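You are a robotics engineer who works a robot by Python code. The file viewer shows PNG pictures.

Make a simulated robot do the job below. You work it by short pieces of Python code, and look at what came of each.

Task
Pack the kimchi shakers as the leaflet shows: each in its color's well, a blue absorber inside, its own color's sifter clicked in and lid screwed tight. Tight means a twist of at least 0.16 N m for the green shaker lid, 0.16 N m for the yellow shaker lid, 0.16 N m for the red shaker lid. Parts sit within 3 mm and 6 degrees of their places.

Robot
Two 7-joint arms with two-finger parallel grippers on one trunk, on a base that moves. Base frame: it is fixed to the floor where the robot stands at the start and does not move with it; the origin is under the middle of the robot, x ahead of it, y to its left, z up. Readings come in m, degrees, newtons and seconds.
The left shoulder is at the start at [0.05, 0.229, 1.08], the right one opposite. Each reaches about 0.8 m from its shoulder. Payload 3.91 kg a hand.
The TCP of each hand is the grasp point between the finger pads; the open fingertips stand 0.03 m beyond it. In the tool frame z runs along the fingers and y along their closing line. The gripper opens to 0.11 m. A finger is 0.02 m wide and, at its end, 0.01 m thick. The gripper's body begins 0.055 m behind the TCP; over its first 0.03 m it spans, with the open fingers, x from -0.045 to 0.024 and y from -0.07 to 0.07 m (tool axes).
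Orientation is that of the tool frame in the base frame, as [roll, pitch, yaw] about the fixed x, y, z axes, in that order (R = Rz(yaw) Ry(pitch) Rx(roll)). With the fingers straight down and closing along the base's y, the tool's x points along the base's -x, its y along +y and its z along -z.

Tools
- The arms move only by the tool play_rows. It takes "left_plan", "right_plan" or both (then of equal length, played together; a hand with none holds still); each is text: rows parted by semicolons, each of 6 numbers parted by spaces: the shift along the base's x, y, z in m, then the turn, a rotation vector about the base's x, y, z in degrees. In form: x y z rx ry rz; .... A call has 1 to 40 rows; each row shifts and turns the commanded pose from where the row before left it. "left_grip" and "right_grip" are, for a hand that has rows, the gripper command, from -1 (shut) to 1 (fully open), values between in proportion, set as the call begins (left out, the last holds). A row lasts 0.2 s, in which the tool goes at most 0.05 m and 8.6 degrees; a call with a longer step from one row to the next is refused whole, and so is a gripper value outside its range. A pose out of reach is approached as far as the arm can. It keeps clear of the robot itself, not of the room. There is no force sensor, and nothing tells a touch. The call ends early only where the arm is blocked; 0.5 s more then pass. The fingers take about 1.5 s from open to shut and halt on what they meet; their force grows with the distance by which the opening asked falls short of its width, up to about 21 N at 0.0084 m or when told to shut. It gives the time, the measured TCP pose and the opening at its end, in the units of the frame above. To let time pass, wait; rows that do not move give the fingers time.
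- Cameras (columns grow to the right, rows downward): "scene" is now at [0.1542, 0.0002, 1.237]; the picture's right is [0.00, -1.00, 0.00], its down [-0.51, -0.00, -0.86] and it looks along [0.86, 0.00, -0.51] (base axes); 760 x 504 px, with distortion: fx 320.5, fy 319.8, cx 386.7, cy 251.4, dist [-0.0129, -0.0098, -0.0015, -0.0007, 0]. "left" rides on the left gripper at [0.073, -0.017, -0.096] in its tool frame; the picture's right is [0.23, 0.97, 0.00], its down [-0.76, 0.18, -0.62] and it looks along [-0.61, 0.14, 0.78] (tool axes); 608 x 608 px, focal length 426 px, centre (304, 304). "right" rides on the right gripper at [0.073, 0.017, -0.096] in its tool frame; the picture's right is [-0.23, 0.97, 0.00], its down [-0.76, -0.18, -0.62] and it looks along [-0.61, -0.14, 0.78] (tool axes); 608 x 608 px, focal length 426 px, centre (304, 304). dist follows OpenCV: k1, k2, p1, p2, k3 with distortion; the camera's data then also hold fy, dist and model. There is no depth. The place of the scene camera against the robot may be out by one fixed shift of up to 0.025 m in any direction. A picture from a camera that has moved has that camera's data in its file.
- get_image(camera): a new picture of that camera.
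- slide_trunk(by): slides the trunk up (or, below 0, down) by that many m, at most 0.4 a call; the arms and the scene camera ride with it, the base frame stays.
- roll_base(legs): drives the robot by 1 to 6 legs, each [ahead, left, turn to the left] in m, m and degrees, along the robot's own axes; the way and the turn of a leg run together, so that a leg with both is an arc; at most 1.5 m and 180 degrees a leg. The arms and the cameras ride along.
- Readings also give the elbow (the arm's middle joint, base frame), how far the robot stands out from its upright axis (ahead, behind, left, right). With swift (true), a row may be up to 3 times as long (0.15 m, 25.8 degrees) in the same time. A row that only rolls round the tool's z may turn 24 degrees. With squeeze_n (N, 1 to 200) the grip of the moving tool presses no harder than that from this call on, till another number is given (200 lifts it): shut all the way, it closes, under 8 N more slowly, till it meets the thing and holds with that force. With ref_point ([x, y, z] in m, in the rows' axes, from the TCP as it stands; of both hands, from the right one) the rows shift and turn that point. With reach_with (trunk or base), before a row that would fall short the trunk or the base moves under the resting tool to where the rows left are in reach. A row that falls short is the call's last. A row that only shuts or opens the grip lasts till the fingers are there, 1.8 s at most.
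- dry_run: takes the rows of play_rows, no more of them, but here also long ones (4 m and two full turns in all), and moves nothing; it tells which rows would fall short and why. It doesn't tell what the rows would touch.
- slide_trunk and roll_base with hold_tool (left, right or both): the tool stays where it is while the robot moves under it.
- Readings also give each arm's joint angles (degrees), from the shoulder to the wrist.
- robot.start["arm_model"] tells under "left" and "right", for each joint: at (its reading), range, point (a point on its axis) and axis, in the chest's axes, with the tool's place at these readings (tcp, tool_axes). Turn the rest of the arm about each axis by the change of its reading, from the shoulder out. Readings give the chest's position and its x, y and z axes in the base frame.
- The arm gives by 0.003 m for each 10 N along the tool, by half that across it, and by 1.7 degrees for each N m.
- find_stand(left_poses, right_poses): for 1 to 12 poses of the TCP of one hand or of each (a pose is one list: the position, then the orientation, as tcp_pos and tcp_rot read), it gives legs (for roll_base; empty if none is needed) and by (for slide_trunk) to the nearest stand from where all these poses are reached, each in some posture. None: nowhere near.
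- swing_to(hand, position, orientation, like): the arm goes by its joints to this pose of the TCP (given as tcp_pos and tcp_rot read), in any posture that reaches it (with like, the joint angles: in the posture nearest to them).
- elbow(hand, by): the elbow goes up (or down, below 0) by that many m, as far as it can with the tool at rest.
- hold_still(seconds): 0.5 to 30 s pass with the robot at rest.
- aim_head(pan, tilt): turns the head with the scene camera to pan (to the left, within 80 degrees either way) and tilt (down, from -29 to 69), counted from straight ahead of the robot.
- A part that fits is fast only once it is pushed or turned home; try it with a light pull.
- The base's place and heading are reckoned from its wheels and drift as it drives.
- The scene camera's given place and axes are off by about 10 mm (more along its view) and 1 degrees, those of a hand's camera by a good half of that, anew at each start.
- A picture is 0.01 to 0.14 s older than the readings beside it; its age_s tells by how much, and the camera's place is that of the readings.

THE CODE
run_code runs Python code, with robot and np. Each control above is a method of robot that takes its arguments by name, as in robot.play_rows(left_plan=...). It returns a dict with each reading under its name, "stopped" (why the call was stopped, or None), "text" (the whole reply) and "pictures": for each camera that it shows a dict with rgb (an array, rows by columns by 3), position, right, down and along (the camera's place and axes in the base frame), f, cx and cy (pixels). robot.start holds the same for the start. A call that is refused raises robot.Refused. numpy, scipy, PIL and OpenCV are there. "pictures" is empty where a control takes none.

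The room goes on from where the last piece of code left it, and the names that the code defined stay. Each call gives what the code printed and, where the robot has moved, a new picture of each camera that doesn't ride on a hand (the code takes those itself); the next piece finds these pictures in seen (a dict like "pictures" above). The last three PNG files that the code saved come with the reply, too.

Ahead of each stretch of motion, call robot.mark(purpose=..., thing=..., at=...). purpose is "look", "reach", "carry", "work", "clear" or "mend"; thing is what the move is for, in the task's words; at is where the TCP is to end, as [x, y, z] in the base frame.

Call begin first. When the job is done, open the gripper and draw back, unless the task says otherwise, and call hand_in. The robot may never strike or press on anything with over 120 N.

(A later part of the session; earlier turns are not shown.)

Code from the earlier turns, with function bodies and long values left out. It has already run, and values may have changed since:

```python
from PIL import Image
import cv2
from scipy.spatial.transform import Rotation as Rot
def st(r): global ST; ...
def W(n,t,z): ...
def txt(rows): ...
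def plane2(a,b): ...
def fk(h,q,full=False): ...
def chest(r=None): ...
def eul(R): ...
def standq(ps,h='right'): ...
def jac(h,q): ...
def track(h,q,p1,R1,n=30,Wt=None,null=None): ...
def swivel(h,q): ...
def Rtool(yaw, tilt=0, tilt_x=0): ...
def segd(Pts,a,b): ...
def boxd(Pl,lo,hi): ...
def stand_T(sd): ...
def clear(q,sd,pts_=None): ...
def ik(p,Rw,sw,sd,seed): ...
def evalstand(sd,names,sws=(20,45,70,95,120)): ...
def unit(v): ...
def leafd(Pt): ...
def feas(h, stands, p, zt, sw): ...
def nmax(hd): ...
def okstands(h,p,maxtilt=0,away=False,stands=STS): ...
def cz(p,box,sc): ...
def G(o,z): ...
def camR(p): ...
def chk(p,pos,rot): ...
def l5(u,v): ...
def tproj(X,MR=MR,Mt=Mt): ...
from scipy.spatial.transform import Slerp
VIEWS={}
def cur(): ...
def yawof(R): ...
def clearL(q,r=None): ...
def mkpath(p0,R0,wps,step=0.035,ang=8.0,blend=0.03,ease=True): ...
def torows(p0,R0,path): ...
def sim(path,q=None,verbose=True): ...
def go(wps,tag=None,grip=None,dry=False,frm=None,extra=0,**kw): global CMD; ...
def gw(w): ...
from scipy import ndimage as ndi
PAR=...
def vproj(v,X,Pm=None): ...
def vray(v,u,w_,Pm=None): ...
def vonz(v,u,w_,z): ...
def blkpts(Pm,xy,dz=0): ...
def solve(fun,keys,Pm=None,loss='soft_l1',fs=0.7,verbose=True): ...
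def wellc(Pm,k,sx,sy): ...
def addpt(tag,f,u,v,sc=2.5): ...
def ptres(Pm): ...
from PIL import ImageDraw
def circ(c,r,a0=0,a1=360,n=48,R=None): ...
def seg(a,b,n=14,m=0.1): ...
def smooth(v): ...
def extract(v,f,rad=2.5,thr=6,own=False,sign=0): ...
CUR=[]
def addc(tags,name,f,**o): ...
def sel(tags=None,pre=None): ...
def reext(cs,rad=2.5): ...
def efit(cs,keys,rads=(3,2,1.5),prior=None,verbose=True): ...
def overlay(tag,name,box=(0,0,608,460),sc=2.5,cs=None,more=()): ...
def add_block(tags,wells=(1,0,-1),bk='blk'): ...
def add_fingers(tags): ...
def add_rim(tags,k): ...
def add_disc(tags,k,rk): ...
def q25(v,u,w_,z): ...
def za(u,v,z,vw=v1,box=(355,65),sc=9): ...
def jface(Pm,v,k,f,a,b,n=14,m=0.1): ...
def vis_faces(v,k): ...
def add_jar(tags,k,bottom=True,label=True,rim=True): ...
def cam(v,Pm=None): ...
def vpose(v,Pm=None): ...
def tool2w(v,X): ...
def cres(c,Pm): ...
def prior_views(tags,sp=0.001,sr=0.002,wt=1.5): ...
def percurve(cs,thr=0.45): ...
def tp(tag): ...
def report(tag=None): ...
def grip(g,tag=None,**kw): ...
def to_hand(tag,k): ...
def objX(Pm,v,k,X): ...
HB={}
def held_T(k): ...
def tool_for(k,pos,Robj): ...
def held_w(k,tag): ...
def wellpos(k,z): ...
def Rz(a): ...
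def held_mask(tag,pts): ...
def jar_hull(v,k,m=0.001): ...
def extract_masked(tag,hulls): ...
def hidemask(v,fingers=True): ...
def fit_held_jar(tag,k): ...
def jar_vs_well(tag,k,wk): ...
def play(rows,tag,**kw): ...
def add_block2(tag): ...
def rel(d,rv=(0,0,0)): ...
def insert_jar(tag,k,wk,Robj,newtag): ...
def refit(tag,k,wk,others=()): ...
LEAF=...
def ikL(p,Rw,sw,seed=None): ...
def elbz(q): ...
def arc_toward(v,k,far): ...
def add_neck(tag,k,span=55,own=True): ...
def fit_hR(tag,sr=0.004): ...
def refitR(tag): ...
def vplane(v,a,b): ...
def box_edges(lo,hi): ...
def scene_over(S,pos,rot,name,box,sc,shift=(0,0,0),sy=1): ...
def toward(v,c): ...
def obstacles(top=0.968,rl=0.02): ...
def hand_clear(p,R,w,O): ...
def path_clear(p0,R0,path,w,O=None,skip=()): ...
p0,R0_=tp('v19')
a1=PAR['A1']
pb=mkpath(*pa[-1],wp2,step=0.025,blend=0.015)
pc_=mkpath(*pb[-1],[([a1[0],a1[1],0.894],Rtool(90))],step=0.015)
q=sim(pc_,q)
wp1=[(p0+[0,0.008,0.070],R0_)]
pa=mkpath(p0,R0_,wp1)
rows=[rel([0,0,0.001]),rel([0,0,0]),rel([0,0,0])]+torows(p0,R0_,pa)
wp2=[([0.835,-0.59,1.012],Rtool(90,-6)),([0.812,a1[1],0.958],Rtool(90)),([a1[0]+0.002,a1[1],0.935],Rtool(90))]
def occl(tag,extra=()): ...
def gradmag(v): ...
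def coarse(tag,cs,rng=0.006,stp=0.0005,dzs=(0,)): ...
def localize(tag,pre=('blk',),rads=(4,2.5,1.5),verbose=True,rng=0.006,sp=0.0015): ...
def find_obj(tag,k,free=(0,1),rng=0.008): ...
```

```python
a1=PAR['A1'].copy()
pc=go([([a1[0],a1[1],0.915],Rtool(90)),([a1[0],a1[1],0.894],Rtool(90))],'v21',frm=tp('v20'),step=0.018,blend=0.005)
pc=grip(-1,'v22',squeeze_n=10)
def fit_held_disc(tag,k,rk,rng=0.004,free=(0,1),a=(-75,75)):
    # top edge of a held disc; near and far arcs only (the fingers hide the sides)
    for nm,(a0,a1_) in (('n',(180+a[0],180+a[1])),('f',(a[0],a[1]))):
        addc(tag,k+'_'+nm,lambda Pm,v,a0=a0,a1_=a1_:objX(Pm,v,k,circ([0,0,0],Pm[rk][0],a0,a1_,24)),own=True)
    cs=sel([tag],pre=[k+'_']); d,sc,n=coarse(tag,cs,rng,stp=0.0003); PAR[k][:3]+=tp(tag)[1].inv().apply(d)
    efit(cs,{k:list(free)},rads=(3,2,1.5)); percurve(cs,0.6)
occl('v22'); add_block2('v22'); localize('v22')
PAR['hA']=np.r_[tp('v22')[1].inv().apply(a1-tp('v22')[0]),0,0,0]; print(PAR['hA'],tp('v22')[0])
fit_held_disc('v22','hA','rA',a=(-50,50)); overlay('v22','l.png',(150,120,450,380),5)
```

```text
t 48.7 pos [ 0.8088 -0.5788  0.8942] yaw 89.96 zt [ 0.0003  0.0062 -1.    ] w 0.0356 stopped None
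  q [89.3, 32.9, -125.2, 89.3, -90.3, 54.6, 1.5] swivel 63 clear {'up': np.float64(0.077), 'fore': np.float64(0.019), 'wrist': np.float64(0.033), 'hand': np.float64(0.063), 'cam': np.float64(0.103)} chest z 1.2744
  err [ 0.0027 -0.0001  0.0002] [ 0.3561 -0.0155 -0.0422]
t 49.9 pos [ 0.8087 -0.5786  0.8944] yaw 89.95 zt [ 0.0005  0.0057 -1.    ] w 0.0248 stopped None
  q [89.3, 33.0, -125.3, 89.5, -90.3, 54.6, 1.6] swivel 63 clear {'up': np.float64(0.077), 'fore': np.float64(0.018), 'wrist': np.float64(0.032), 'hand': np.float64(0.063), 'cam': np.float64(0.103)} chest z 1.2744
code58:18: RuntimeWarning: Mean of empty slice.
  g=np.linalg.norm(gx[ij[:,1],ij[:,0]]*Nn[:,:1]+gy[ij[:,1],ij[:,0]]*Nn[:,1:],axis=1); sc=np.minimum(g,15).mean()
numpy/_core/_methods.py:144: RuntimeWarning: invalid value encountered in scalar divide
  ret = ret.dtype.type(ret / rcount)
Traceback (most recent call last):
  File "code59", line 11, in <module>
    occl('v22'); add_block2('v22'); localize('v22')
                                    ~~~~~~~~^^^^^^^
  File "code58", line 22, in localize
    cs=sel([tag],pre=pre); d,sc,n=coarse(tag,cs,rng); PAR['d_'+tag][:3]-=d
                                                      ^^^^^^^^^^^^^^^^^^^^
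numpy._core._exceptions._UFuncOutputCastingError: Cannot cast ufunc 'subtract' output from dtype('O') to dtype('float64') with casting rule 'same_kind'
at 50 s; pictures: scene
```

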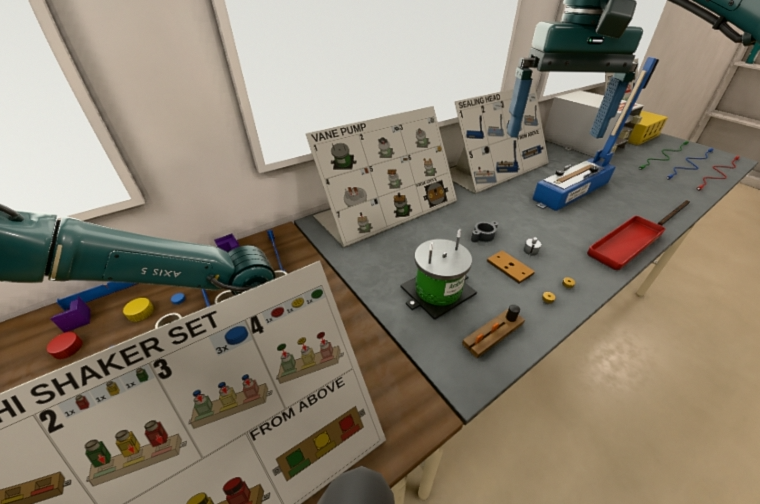

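```python
def held_mask(tag,pts):
    v=VIEWS[tag]; im=Image.new('L',(608,608),0); d=ImageDraw.Draw(im); o,Rc=cam(v)
    for X in pts:
        X=np.array(X); dep=(X-o)@Rc[:,2]
        if (dep<0.015).any():
            Y=np.concatenate([X[:,None]*s_+X[None]*(1-s_) for s_ in np.linspace(0,.5,6)]).reshape(-1,3); X=Y[(Y-o)@Rc[:,2]>0.015]
        if len(X)<3: continue
        h=cv2.convexHull(vproj(v,X).astype(np.float32))[:,0]; d.polygon([tuple(p) for p in h],fill=1)
    return np.array(im)>0
occl('v22'); localize('v22')
PAR['hA']=np.r_[tp('v22')[1].inv().apply(a1-tp('v22')[0]),0,0,0]; print(PAR['hA'],tp('v22')[0])
fit_held_disc('v22','hA','rA',a=(-50,50)); overlay('v22','l.png')
```

```text
rms 0.479 n 47
   d_v22 [-0.0025 -0.0001 -0.     -0.      0.      0.0003] +- [0.0001 0.0002 0.0003 0.0015 0.0016 0.0012]
    v22 blk_f 11 mean -0.21 rms 0.93
[0.0001 0.0001 0.0251 0.     0.     0.    ] [ 0.8062 -0.5787  0.8944]
rms 0.463 n 48
   hA [ 0.0001 -0.0001  0.0251  0.      0.      0.    ] +- [0.     0.0001]
at 50 s; pictures: l.png
```

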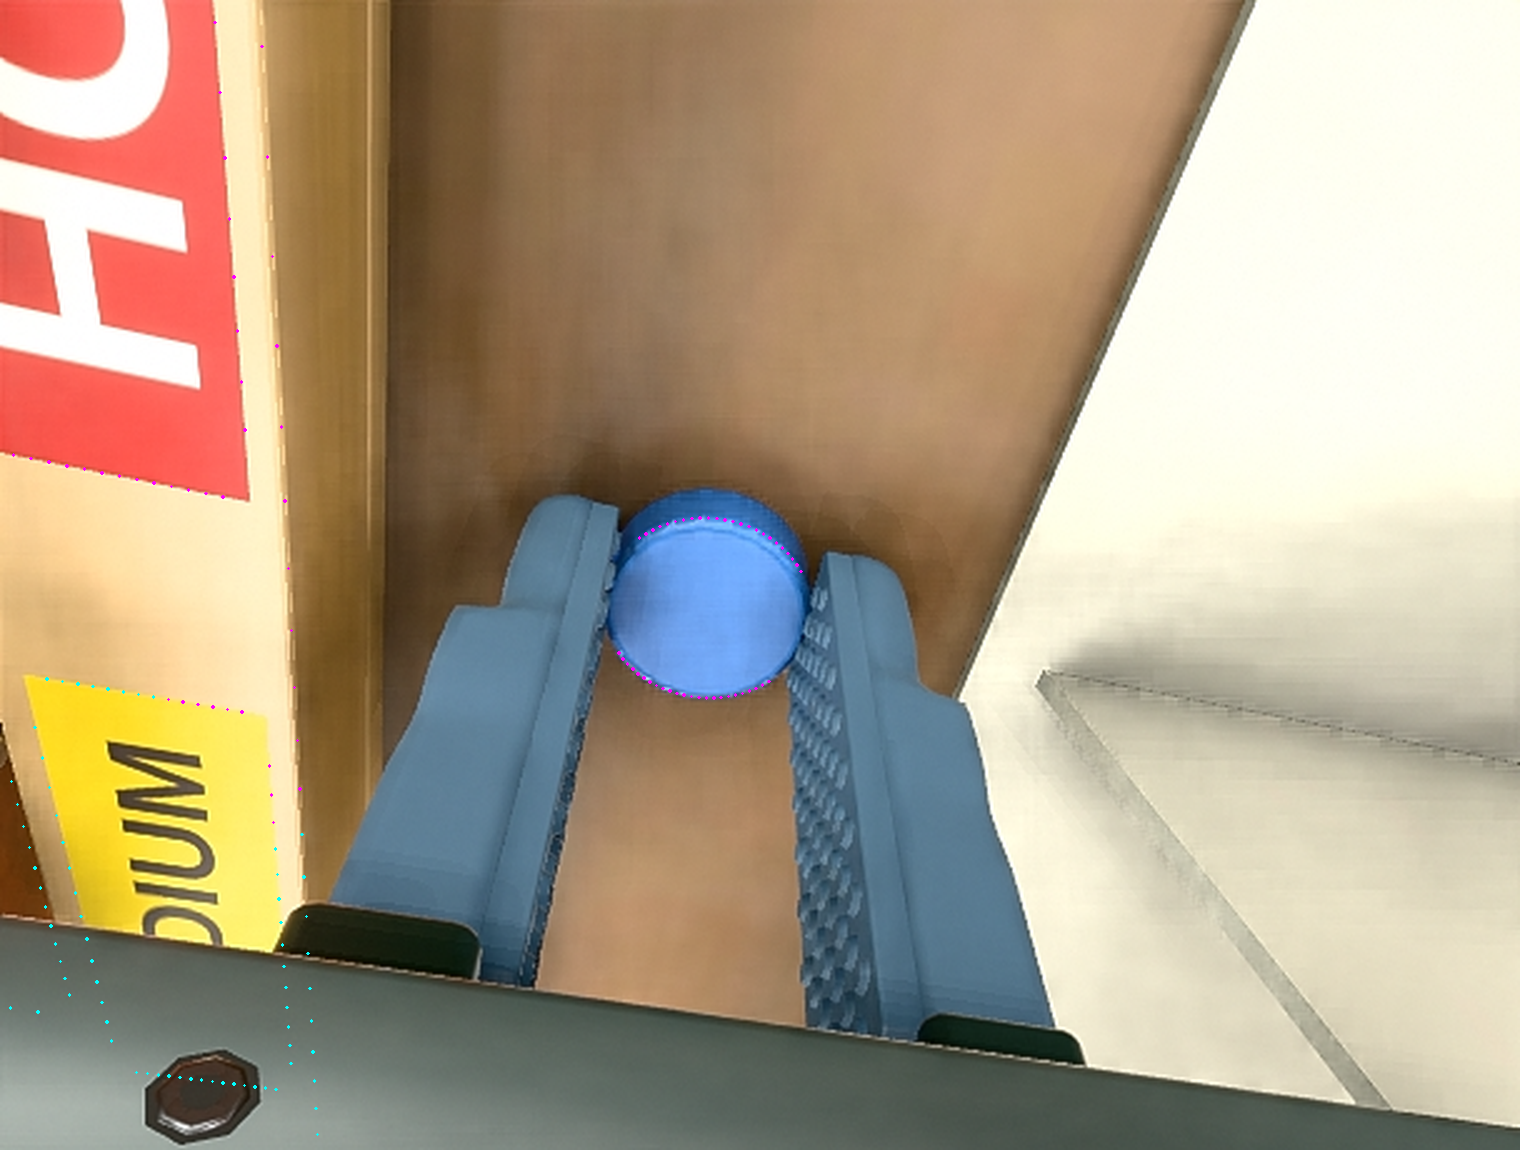

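```python
p0,R0_=tp('v22'); wr=PAR['wR'][:3]
wp=[(p0+[0.003,0,0.06],R0_),([0.838,-0.592,1.022],Rtool(90)),([wr[0],wr[1],1.022],Rtool(90)),([wr[0],wr[1],1.008],Rtool(90))]
pth=mkpath(p0,R0_,wp,step=0.028,blend=0.015); path_clear(p0,R0_,pth,0.025); sim(pth)
robot.mark(purpose="carry",thing="blue absorber",at=list(W(wr[0],wr[1],0.999)))
pc=go(wp,'v23',frm=(p0,R0_),step=0.028,blend=0.015)
def disc_hull(v,k,r,h): return [objX(PAR,v,k,np.r_[circ([0,0,0.001],r+.0005),circ([0,0,-h],r+.0005)])]
fit_held_disc('v23','hA','rA',a=(-50,50))
def measure_jar(tag,k,heldh,free=(0,1)):
    v=VIEWS[tag]; occl(tag,heldh); add_block2(tag); localize(tag)
    extract_masked(tag,heldh); add_jar(tag,k,bottom=False,label=False); add_neck(tag,k,50,own=False)
    CUR[:]=[c for c in CUR if not(c['tag']==tag and c['name']==k+'_fl')]
    find_obj(tag,k,free,rng=0.003)
measure_jar('v23','wR',disc_hull(VIEWS['v23'],'hA',.0133,.01)); print('held-jar',held_w('hA','v23')[0]-PAR['wR'][:3]); overlay('v23','l.png')
```

```text
hand clearance {'leaf': 0.035, 'rib': 0.018, 'wG': 0.09, 'wY': 0.017, 'wR': 0.01, 'blk': 0.011}
sim: rows 10 worst (np.float64(0.02), 'fore', 0) q [  96.   27. -117.   65.  -75.   70.  -20.] swivel 67
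t 52.3 pos [ 0.907  -0.6323  1.0095] yaw 90.02 zt [-0.0007 -0.0042 -1.    ] w 0.0248 stopped None
  q [95.6, 26.7, -116.1, 65.2, -74.6, 70.8, -20.4] swivel 67 clear {'up': np.float64(0.103), 'fore': np.float64(0.116), 'wrist': np.float64(0.123), 'hand': np.float64(0.105), 'cam': np.float64(0.165)} chest z 1.2731
  err [ 0.0032 -0.0005  0.0015] [-0.2411  0.042   0.0207]
rms 0.499 n 48
   hA [-0.0001 -0.0001  0.0251  0.      0.      0.    ] +- [0.0001 0.0001]
rms 0.292 n 94
   d_v23 [-0.0028  0.0001  0.0004 -0.0039  0.      0.0005] +- [0.0001 0.0001 0.0001 0.001  0.001  0.0005]
rms 0.247 n 50
   wR [ 0.9035 -0.6314  0.968   0.      0.      0.    ] +- [0. 0.]
held-jar [ 0.0008 -0.0008  0.0169]
at 52 s; pictures: scene, l.png
```

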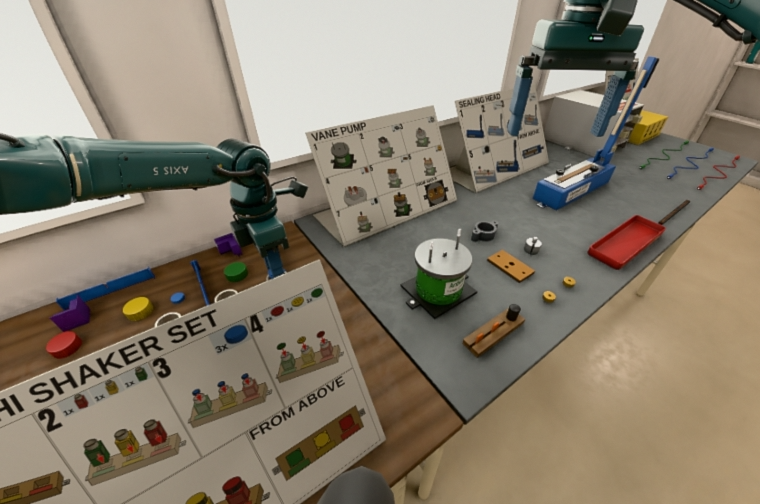

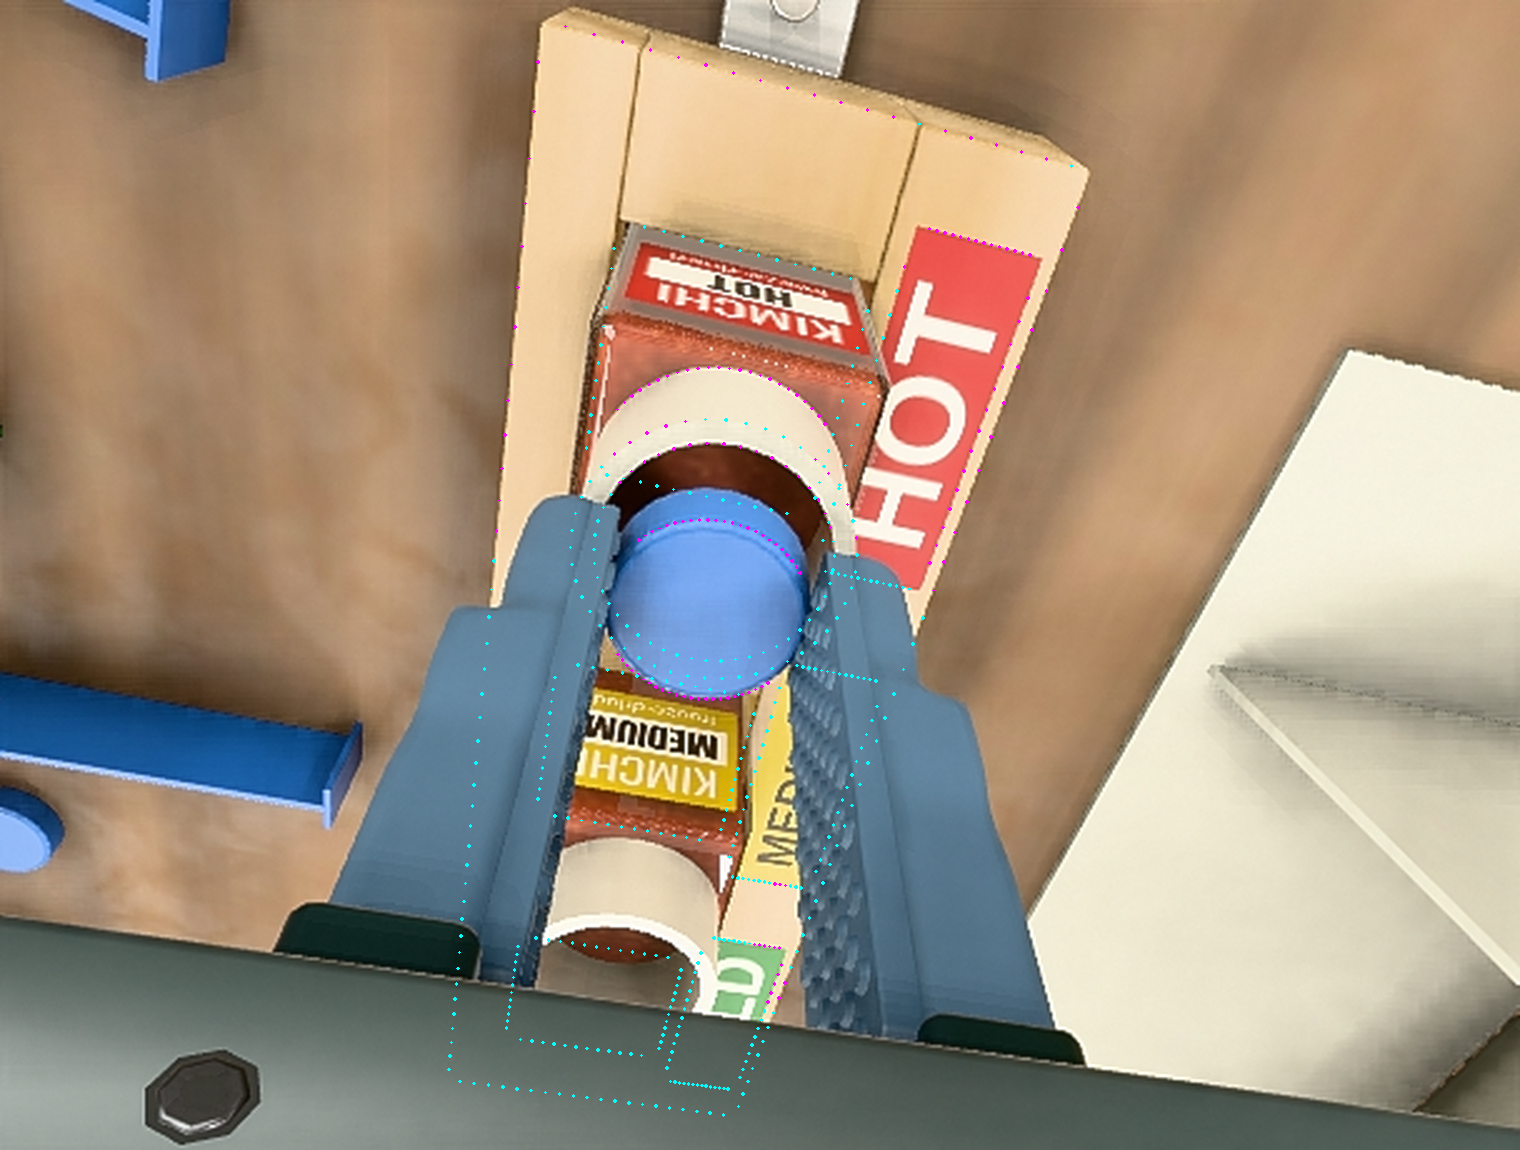

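```python
def drop_absorber(tag,k,newtag,tipgap=0.0012,low=0.03):
    p,R=tp(tag); hp,_=held_w('hA',tag); d=PAR[k][:3]-hp; d[2]=0.968+tipgap+low-p[2]
    play([rel([d[0],d[1],d[2]*0.6]),rel([0,0,d[2]*0.4])],newtag)
    return p+d,R
pd,Rd=drop_absorber('v23','wR','v24')
robot.mark(purpose="clear",thing="blue absorber",at=list(W(*pd)))
pc=grip(gw(0.038),'v25'); overlay('v25','l.png',(150,120,450,380),5)
```

```text
t 52.9 pos [ 0.9056 -0.6307  0.9976] yaw 90.01 zt [ 0.0006 -0.0049 -1.    ] w 0.0248 stopped None
  q [94.5, 26.7, -116.3, 65.2, -75.2, 69.7, -20.3] swivel 67 clear {'up': np.float64(0.099), 'fore': np.float64(0.11), 'wrist': np.float64(0.122), 'hand': np.float64(0.104), 'cam': np.float64(0.164)} chest z 1.2731
t 53.5 pos [ 0.9055 -0.6306  0.9977] yaw 90.02 zt [ 0.0009 -0.0049 -1.    ] w 0.0377 stopped None
  q [94.5, 26.7, -116.3, 65.2, -75.2, 69.7, -20.3] swivel 67 clear {'up': np.float64(0.099), 'fore': np.float64(0.11), 'wrist': np.float64(0.122), 'hand': np.float64(0.104), 'cam': np.float64(0.163)} chest z 1.2731
at 54 s; pictures: scene, l.png
```

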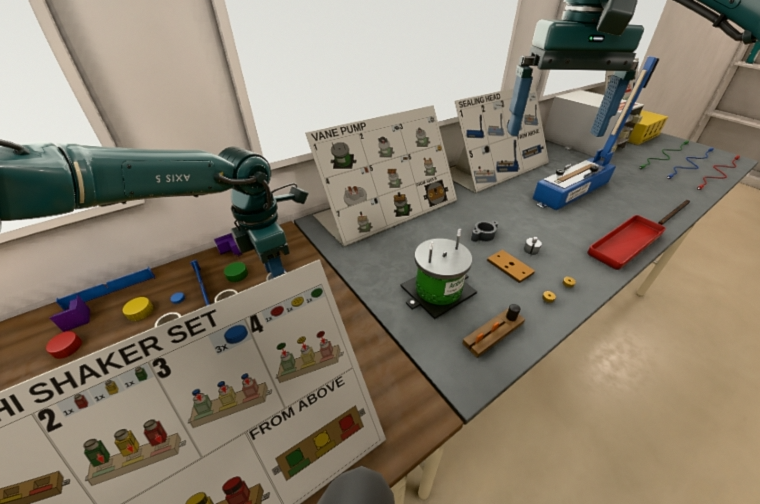

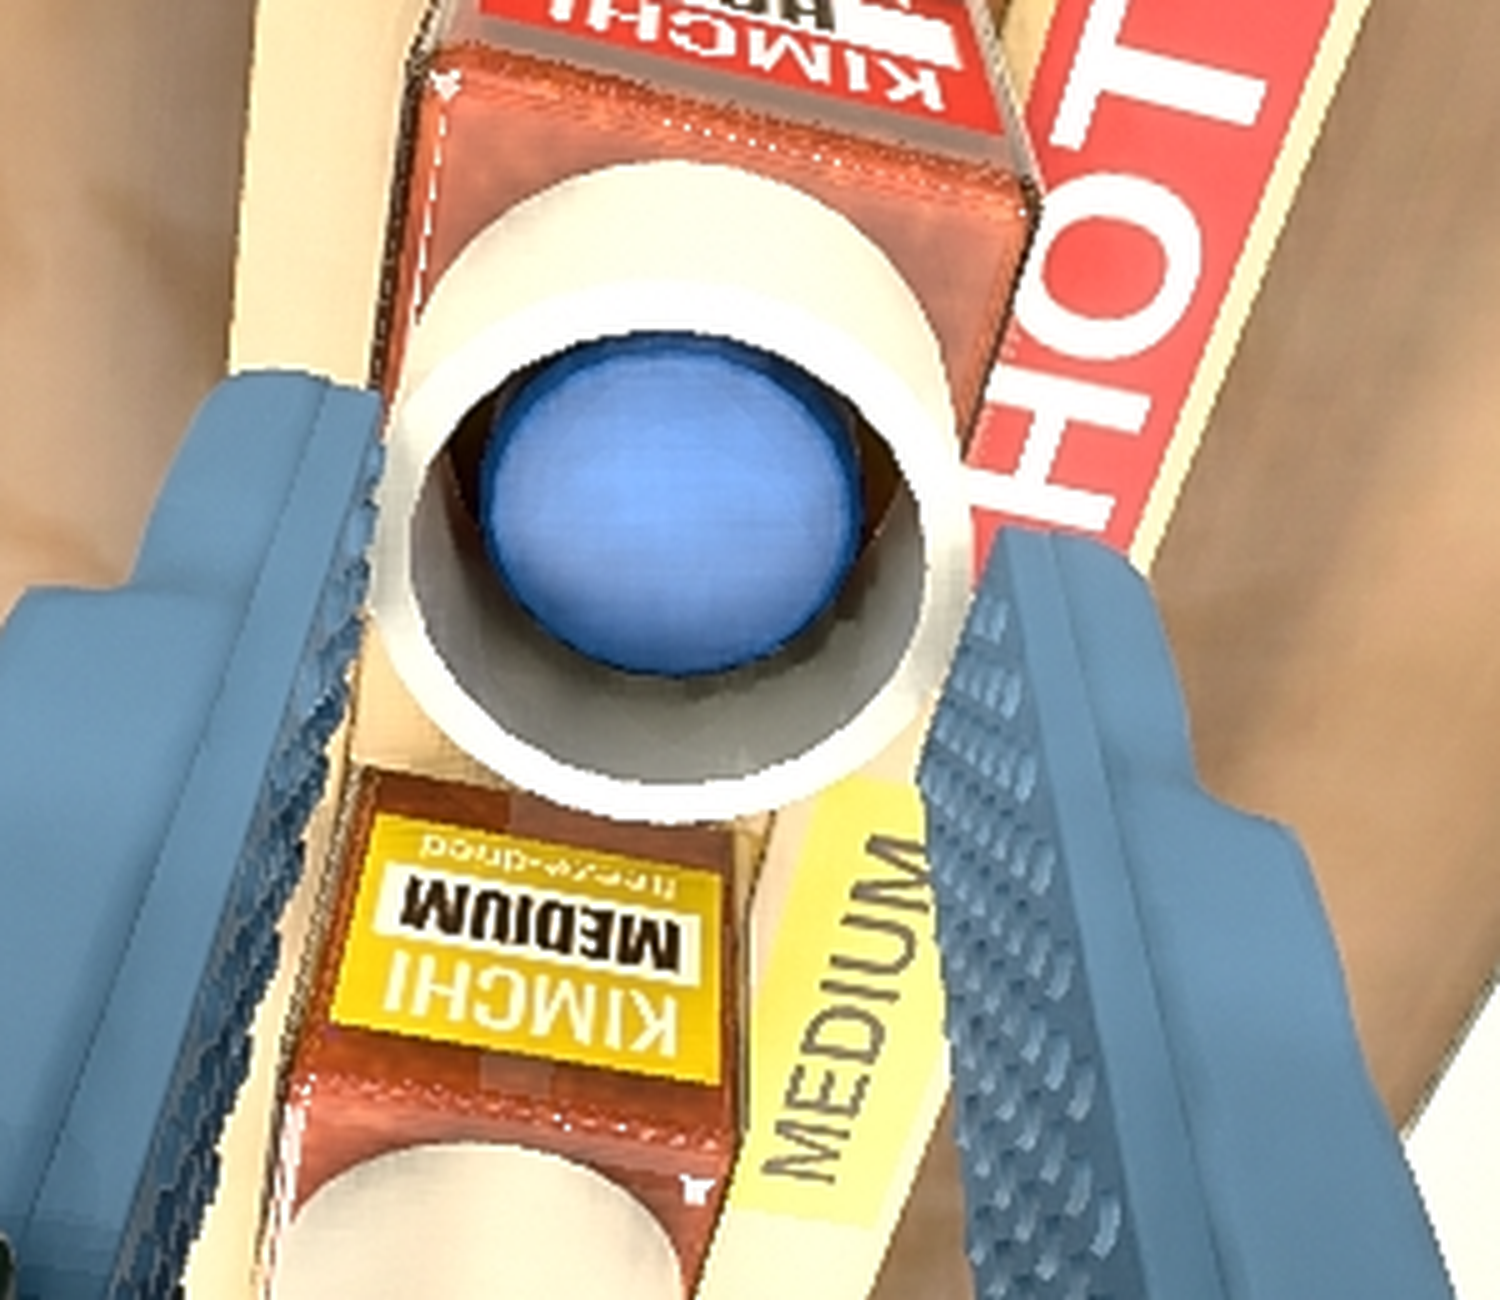

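```python
def check_absorber(tag,k):
    occl(tag); add_block2(tag); localize(tag,verbose=False); extract_masked(tag,[]); add_jar(tag,k,bottom=False,label=False); find_obj(tag,k,(0,1),rng=0.003)
    PAR['in']=PAR[k][:3]-[0,0,0.0107]; a=toward(VIEWS[tag],PAR['in'])+180
    addc(tag,'in_t',lambda Pm,v:circ(Pm['in'],Pm['rA'][0],a-100,a+100,40)); find_obj(tag,'in',(0,1),rng=0.004); print('absorber offset',PAR['in']-PAR[k][:3])
check_absorber('v25','wR')
a3=PAR['A3'].copy(); a3[2]=0.8693
Rg=Rtool(168,-19); zt=Rg.as_matrix()[:,2]; xt=Rg.as_matrix()[:,0]; print(zt,xt)
tipc=np.array([a3[0],a3[1],0.860+0.002+0.01*np.sin(np.radians(19))]); g=tipc-0.03*zt; print(g)
p0,R0_=tp('v25')
wp=[(p0+[0,0,0.022],R0_),([0.99,-0.53,1.02],Rtool(135,-10)),(g-0.07*zt+[0,0,0.01],Rg),(g-0.035*zt,Rg)]
pth=go(wp,dry=True,frm=(p0,R0_),blend=0.02); path_clear(p0,R0_,pth,0.038); q=sim(pth+[(g,Rg)]); print(clearL(q))
```

```text
rms 0.327 n 78
   wR [ 0.9035 -0.6315  0.968   0.      0.      0.    ] +- [0. 0.]
rms 0.414 n 31
   in [ 0.9036 -0.6308  0.9573] +- [0.0001 0.0001]
absorber offset [ 0.0001  0.0006 -0.0107]
[ 0.3185 -0.0677 -0.9455] [ 0.9249 -0.1966  0.3256]
[ 1.0716 -0.442   0.8936]
sim: rows 13 worst (np.float64(0.071), 'up', 12) q [  88.   45. -124.   57.  -83.   44.   38.] swivel 58
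every row is in reach
hand clearance {'leaf': 0.116, 'rib': 0.144, 'wG': 0.068, 'wY': 0.033, 'wR': 0.006, 'blk': 0.078}
sim: rows 14 worst (np.float64(0.046), 'up', 13) q [  81.   41. -121.   46.  -79.   42.   31.] swivel 57
{'up': np.float64(0.046291152180276185), 'fore': np.float64(0.06382952305529321), 'wrist': np.float64(0.23285746293208787), 'hand': np.float64(0.28544645205693875), 'cam': np.float64(0.3362385734479331)}
at 54 s; pictures: scene
```

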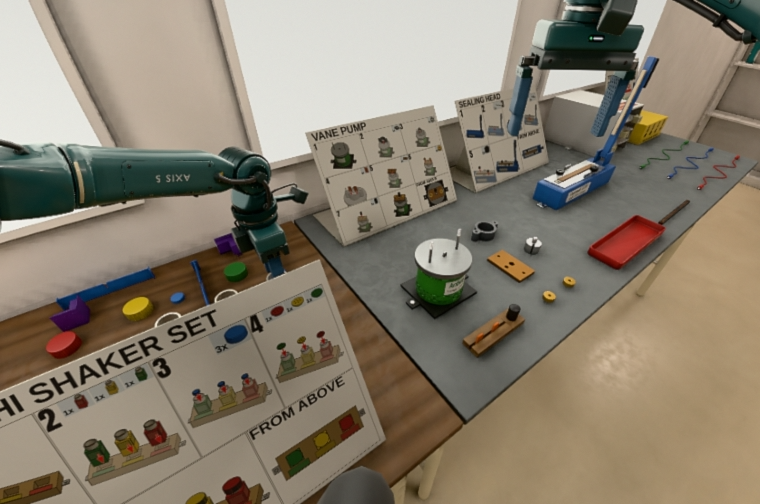

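```python
Rg=Rtool(168,-15); zt=Rg.as_matrix()[:,2]
tipc=np.array([a3[0],a3[1],0.860+0.0016+0.01*np.sin(np.radians(15))]); g=tipc-0.03*zt
wp=[(p0+[0,0,0.022],R0_),([0.99,-0.53,1.02],Rtool(135,-9)),(g-0.07*zt+[0,0,0.01],Rg),(g-0.035*zt,Rg)]
pth=mkpath(p0,R0_,wp,blend=0.02); q=sim(pth+[(g,Rg)]); print(clearL(q))
robot.mark(purpose="reach",thing="blue absorber",at=list(W(*g)))
pc=go(wp,'v26',frm=(p0,R0_),blend=0.02)
PAR['A3'][2]=0.8693
for k,rk in (('A3','rA'),('lY','rL'),('lG','rL'),('A2','rA')): add_disc('v26',k,rk)
occl('v26'); add_block2('v26'); localize('v26',pre=['blk','lY','lG','A3','A2']); find_obj('v26','A3'); overlay('v26','l.png'); print(tp('v26')[0],g-0.035*zt)
```

```text
sim: rows 14 worst (np.float64(0.038), 'up', 13) q [  79.   38. -119.   38.  -73.   47.   24.] swivel 58
{'up': np.float64(0.03810598159729922), 'fore': np.float64(0.05544923064525798), 'wrist': np.float64(0.24651985764572837), 'hand': np.float64(0.2904885805486967), 'cam': np.float64(0.34713998362034026)}
t 56.6 pos [ 1.066  -0.4399  0.9239] yaw 168.27 zt [ 0.2503 -0.0485 -0.967 ] w 0.0377 stopped None
  q [85.0, 42.6, -120.7, 49.2, -77.5, 49.1, 30.3] swivel 60 clear {'up': np.float64(0.063), 'fore': np.float64(0.081), 'wrist': np.float64(0.235), 'hand': np.float64(0.27), 'cam': np.float64(0.332)} chest z 1.273
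  err [ 0.0013  0.0006 -0.0031] [0.2453 0.1855 0.2712]
rms 0.494 n 102
   d_v26 [-0.0016 -0.0008  0.0006  0.0005 -0.0005 -0.0034] +- [0.0001 0.0001 0.0002 0.0016 0.002  0.0013]
rms 0.343 n 47
   A3 [ 1.0811 -0.4442  0.8693] +- [0. 0.]
[ 1.0644 -0.4407  0.9245] [ 1.0647 -0.4405  0.927 ]
at 57 s; pictures: scene, l.png
```

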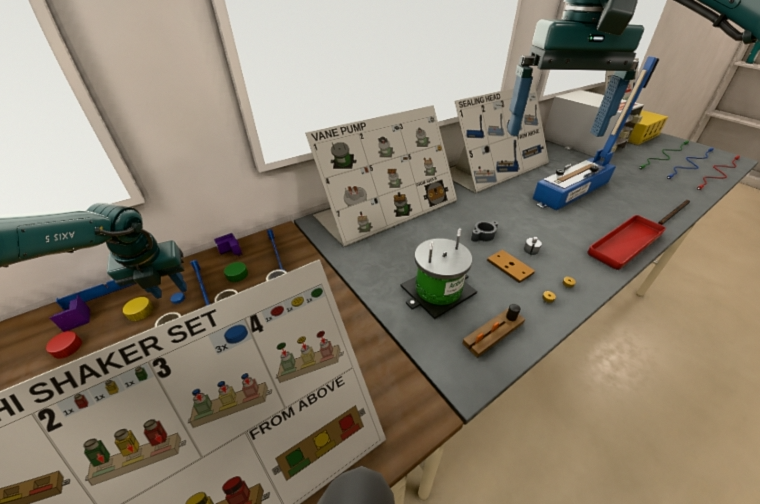

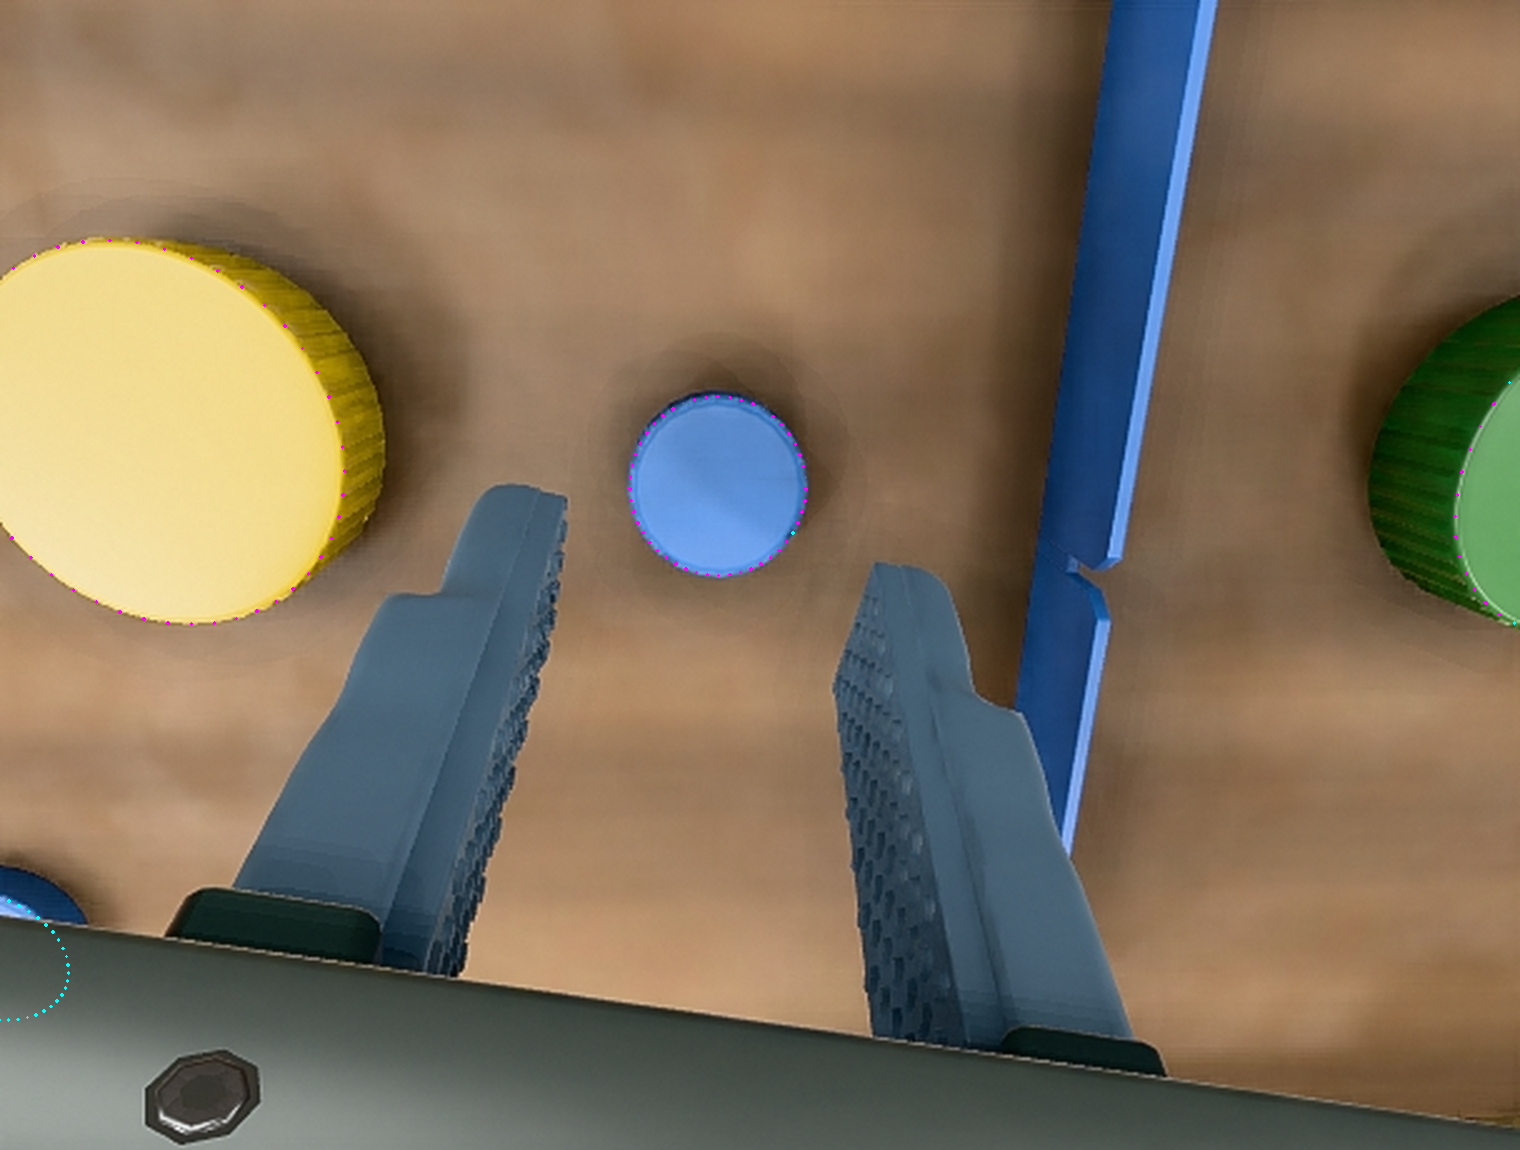

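```python
a3=PAR['A3'].copy(); tipc=np.array([a3[0],a3[1],0.860+0.002+0.01*np.sin(np.radians(15))]); g=tipc-0.03*zt
pc=go([(g-0.012*zt,Rg),(g,Rg)],'v27',frm=tp('v26'),step=0.016,blend=0.004)
for k,rk in (('A3','rA'),('lY','rL'),('lG','rL')): add_disc('v27',k,rk)
localize('v27',pre=['lY','lG','A3']); print(tp('v27')[0],g)
pc=grip(-1,'v28',squeeze_n=10); PAR['d_v28']=PAR['d_v27'].copy()
p,R=tp('v28'); HB['hA']=(R.inv()*Rz(168)).as_matrix(); PAR['hA']=np.r_[R.inv().apply(a3-p),0,0,0]; print(PAR['hA'])
fit_held_disc('v28','hA','rA',a=(-50,50)); overlay('v28','l.png',(150,120,450,380),5)
```

```text
t 57.7 pos [ 1.0756 -0.4411  0.8958] yaw 168.23 zt [ 0.2562 -0.0562 -0.965 ] w 0.0377 stopped None
  q [79.0, 38.3, -117.9, 39.4, -74.2, 47.6, 24.6] swivel 59 clear {'up': np.float64(0.04), 'fore': np.float64(0.057), 'wrist': np.float64(0.246), 'hand': np.float64(0.289), 'cam': np.float64(0.346)} chest z 1.2729
  err [0.0021 0.0014 0.0023] [-0.2005 -0.1651  0.2285]
rms 0.393 n 70
   d_v27 [-0.0023 -0.0012 -0.0008  0.0005  0.0004 -0.0003] +- [0.0001 0.0001 0.0001 0.0016 0.0015 0.001 ]
[ 1.0732 -0.4423  0.895 ] [ 1.0735 -0.4425  0.8936]
t 59.0 pos [ 1.0755 -0.4412  0.8957] yaw 168.21 zt [ 0.2562 -0.0564 -0.965 ] w 0.0245 stopped None
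  q [79.0, 38.3, -117.9, 39.4, -74.3, 47.5, 24.6] swivel 59 clear {'up': np.float64(0.04), 'fore': np.float64(0.057), 'wrist': np.float64(0.246), 'hand': np.float64(0.289), 'cam': np.float64(0.346)} chest z 1.2729
[0.0011 0.0001 0.0269 0.     0.     0.    ]
rms 0.304 n 48
   hA [ 0.001  -0.      0.0268  0.      0.      0.    ] +- [0. 0.]
at 59 s; pictures: scene, l.png
```

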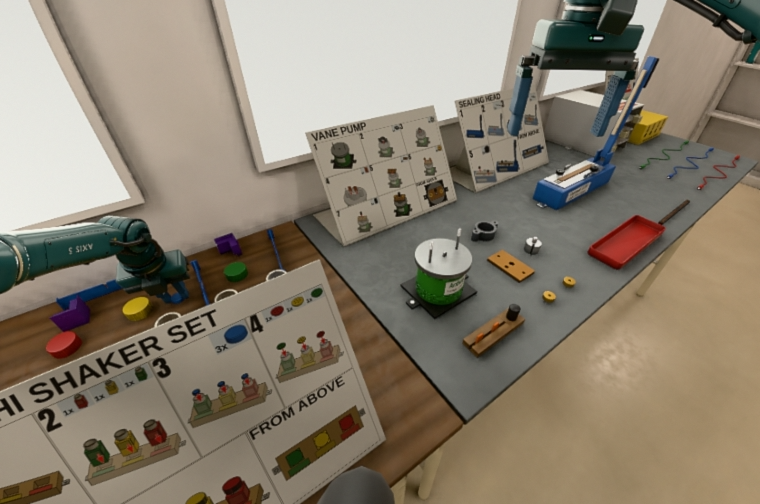

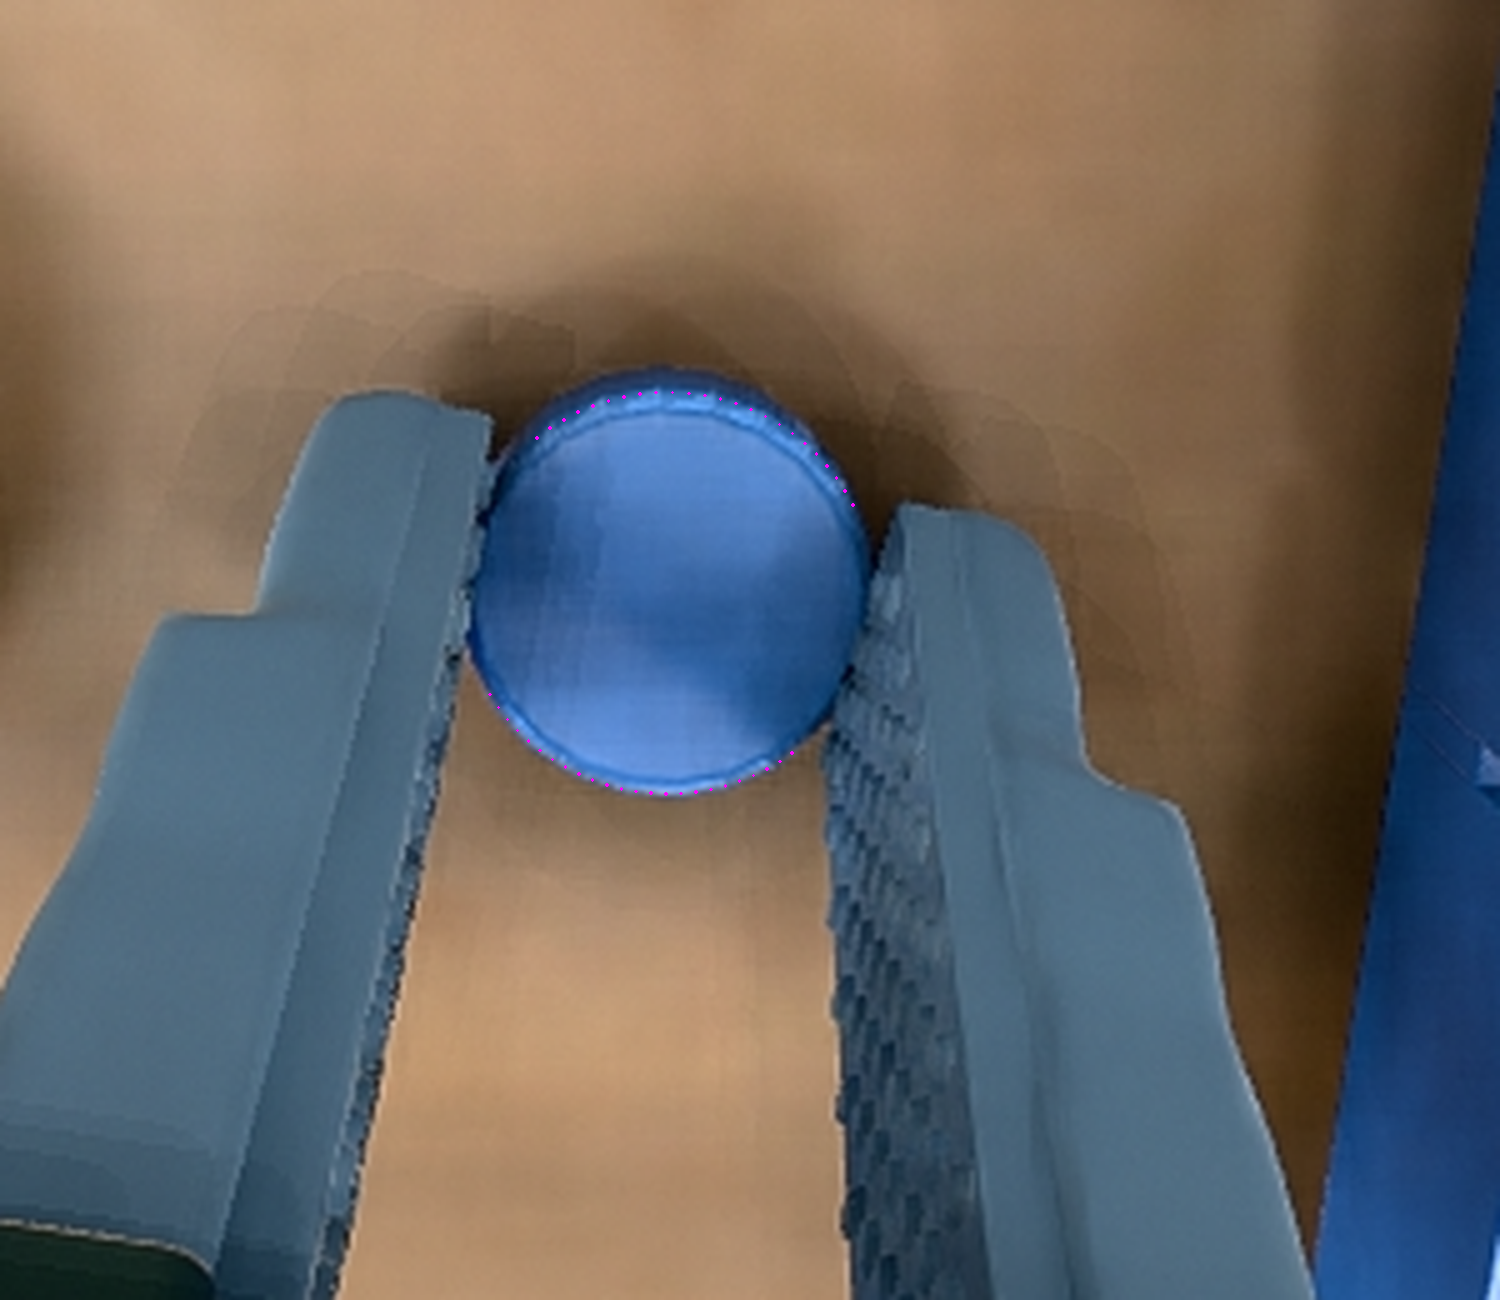

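```python
p0,R0_=tp('v28'); wy=PAR['wY'][:3]
tgt=tool_for('hA',wy+[0,0,0.017],Rz(168))
wp=[(p0+[-0.015,0,0.05],R0_),([0.99,-0.49,1.022],Rg),(tgt[0]+[0,0,0.012],tgt[1]),tgt]
pth=mkpath(p0,R0_,wp,step=0.03,blend=0.018); path_clear(p0,R0_,pth,0.025); sim(pth)
robot.mark(purpose="carry",thing="blue absorber",at=list(W(*tgt[0]-[0,0,0.009])))
pc=go(wp,'v29',frm=(p0,R0_),step=0.03,blend=0.018)
fit_held_disc('v29','hA','rA',a=(-50,50))
measure_jar('v29','wY',disc_hull(VIEWS['v29'],'hA',.0133,.01)); print('held-jar',held_w('hA','v29')[0]-PAR['wY'][:3]); overlay('v29','l.png')
```

```text
hand clearance {'leaf': 0.083, 'rib': 0.13, 'wG': 0.046, 'wY': 0.011, 'wR': 0.052, 'blk': 0.083}
sim: rows 11 worst (np.float64(0.053), 'up', 0) q [ 106.   46. -127.   98.  -98.   59.   77.] swivel 64
t 61.7 pos [ 0.8987 -0.5337  1.012 ] yaw 167.75 zt [ 0.2543 -0.0598 -0.9653] w 0.0243 stopped None
  q [105.7, 46.8, -125.9, 98.1, -98.2, 59.9, 76.5] swivel 65 clear {'up': np.float64(0.126), 'fore': np.float64(0.086), 'wrist': np.float64(0.082), 'hand': np.float64(0.082), 'cam': np.float64(0.161)} chest z 1.2728
  err [0.0029 0.0014 0.0014] [-0.1067  0.0603 -0.4502]
rms 0.489 n 44
   hA [0.001  0.     0.0268 0.     0.     0.    ] +- [0.0001 0.0001]
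    v29 hA_n 20 mean -0.35 rms 0.63
rms 0.224 n 105
   d_v29 [-0.0023 -0.0014  0.0002 -0.0004 -0.0004  0.0015] +- [0.0001 0.0001 0.0001 0.0006 0.0008 0.0002]
rms 0.357 n 61
   wY [ 0.9039 -0.5373  0.968   0.      0.      0.    ] +- [0. 0.]
held-jar [0.0003 0.0004 0.0186]
at 62 s; pictures: scene, l.png
```

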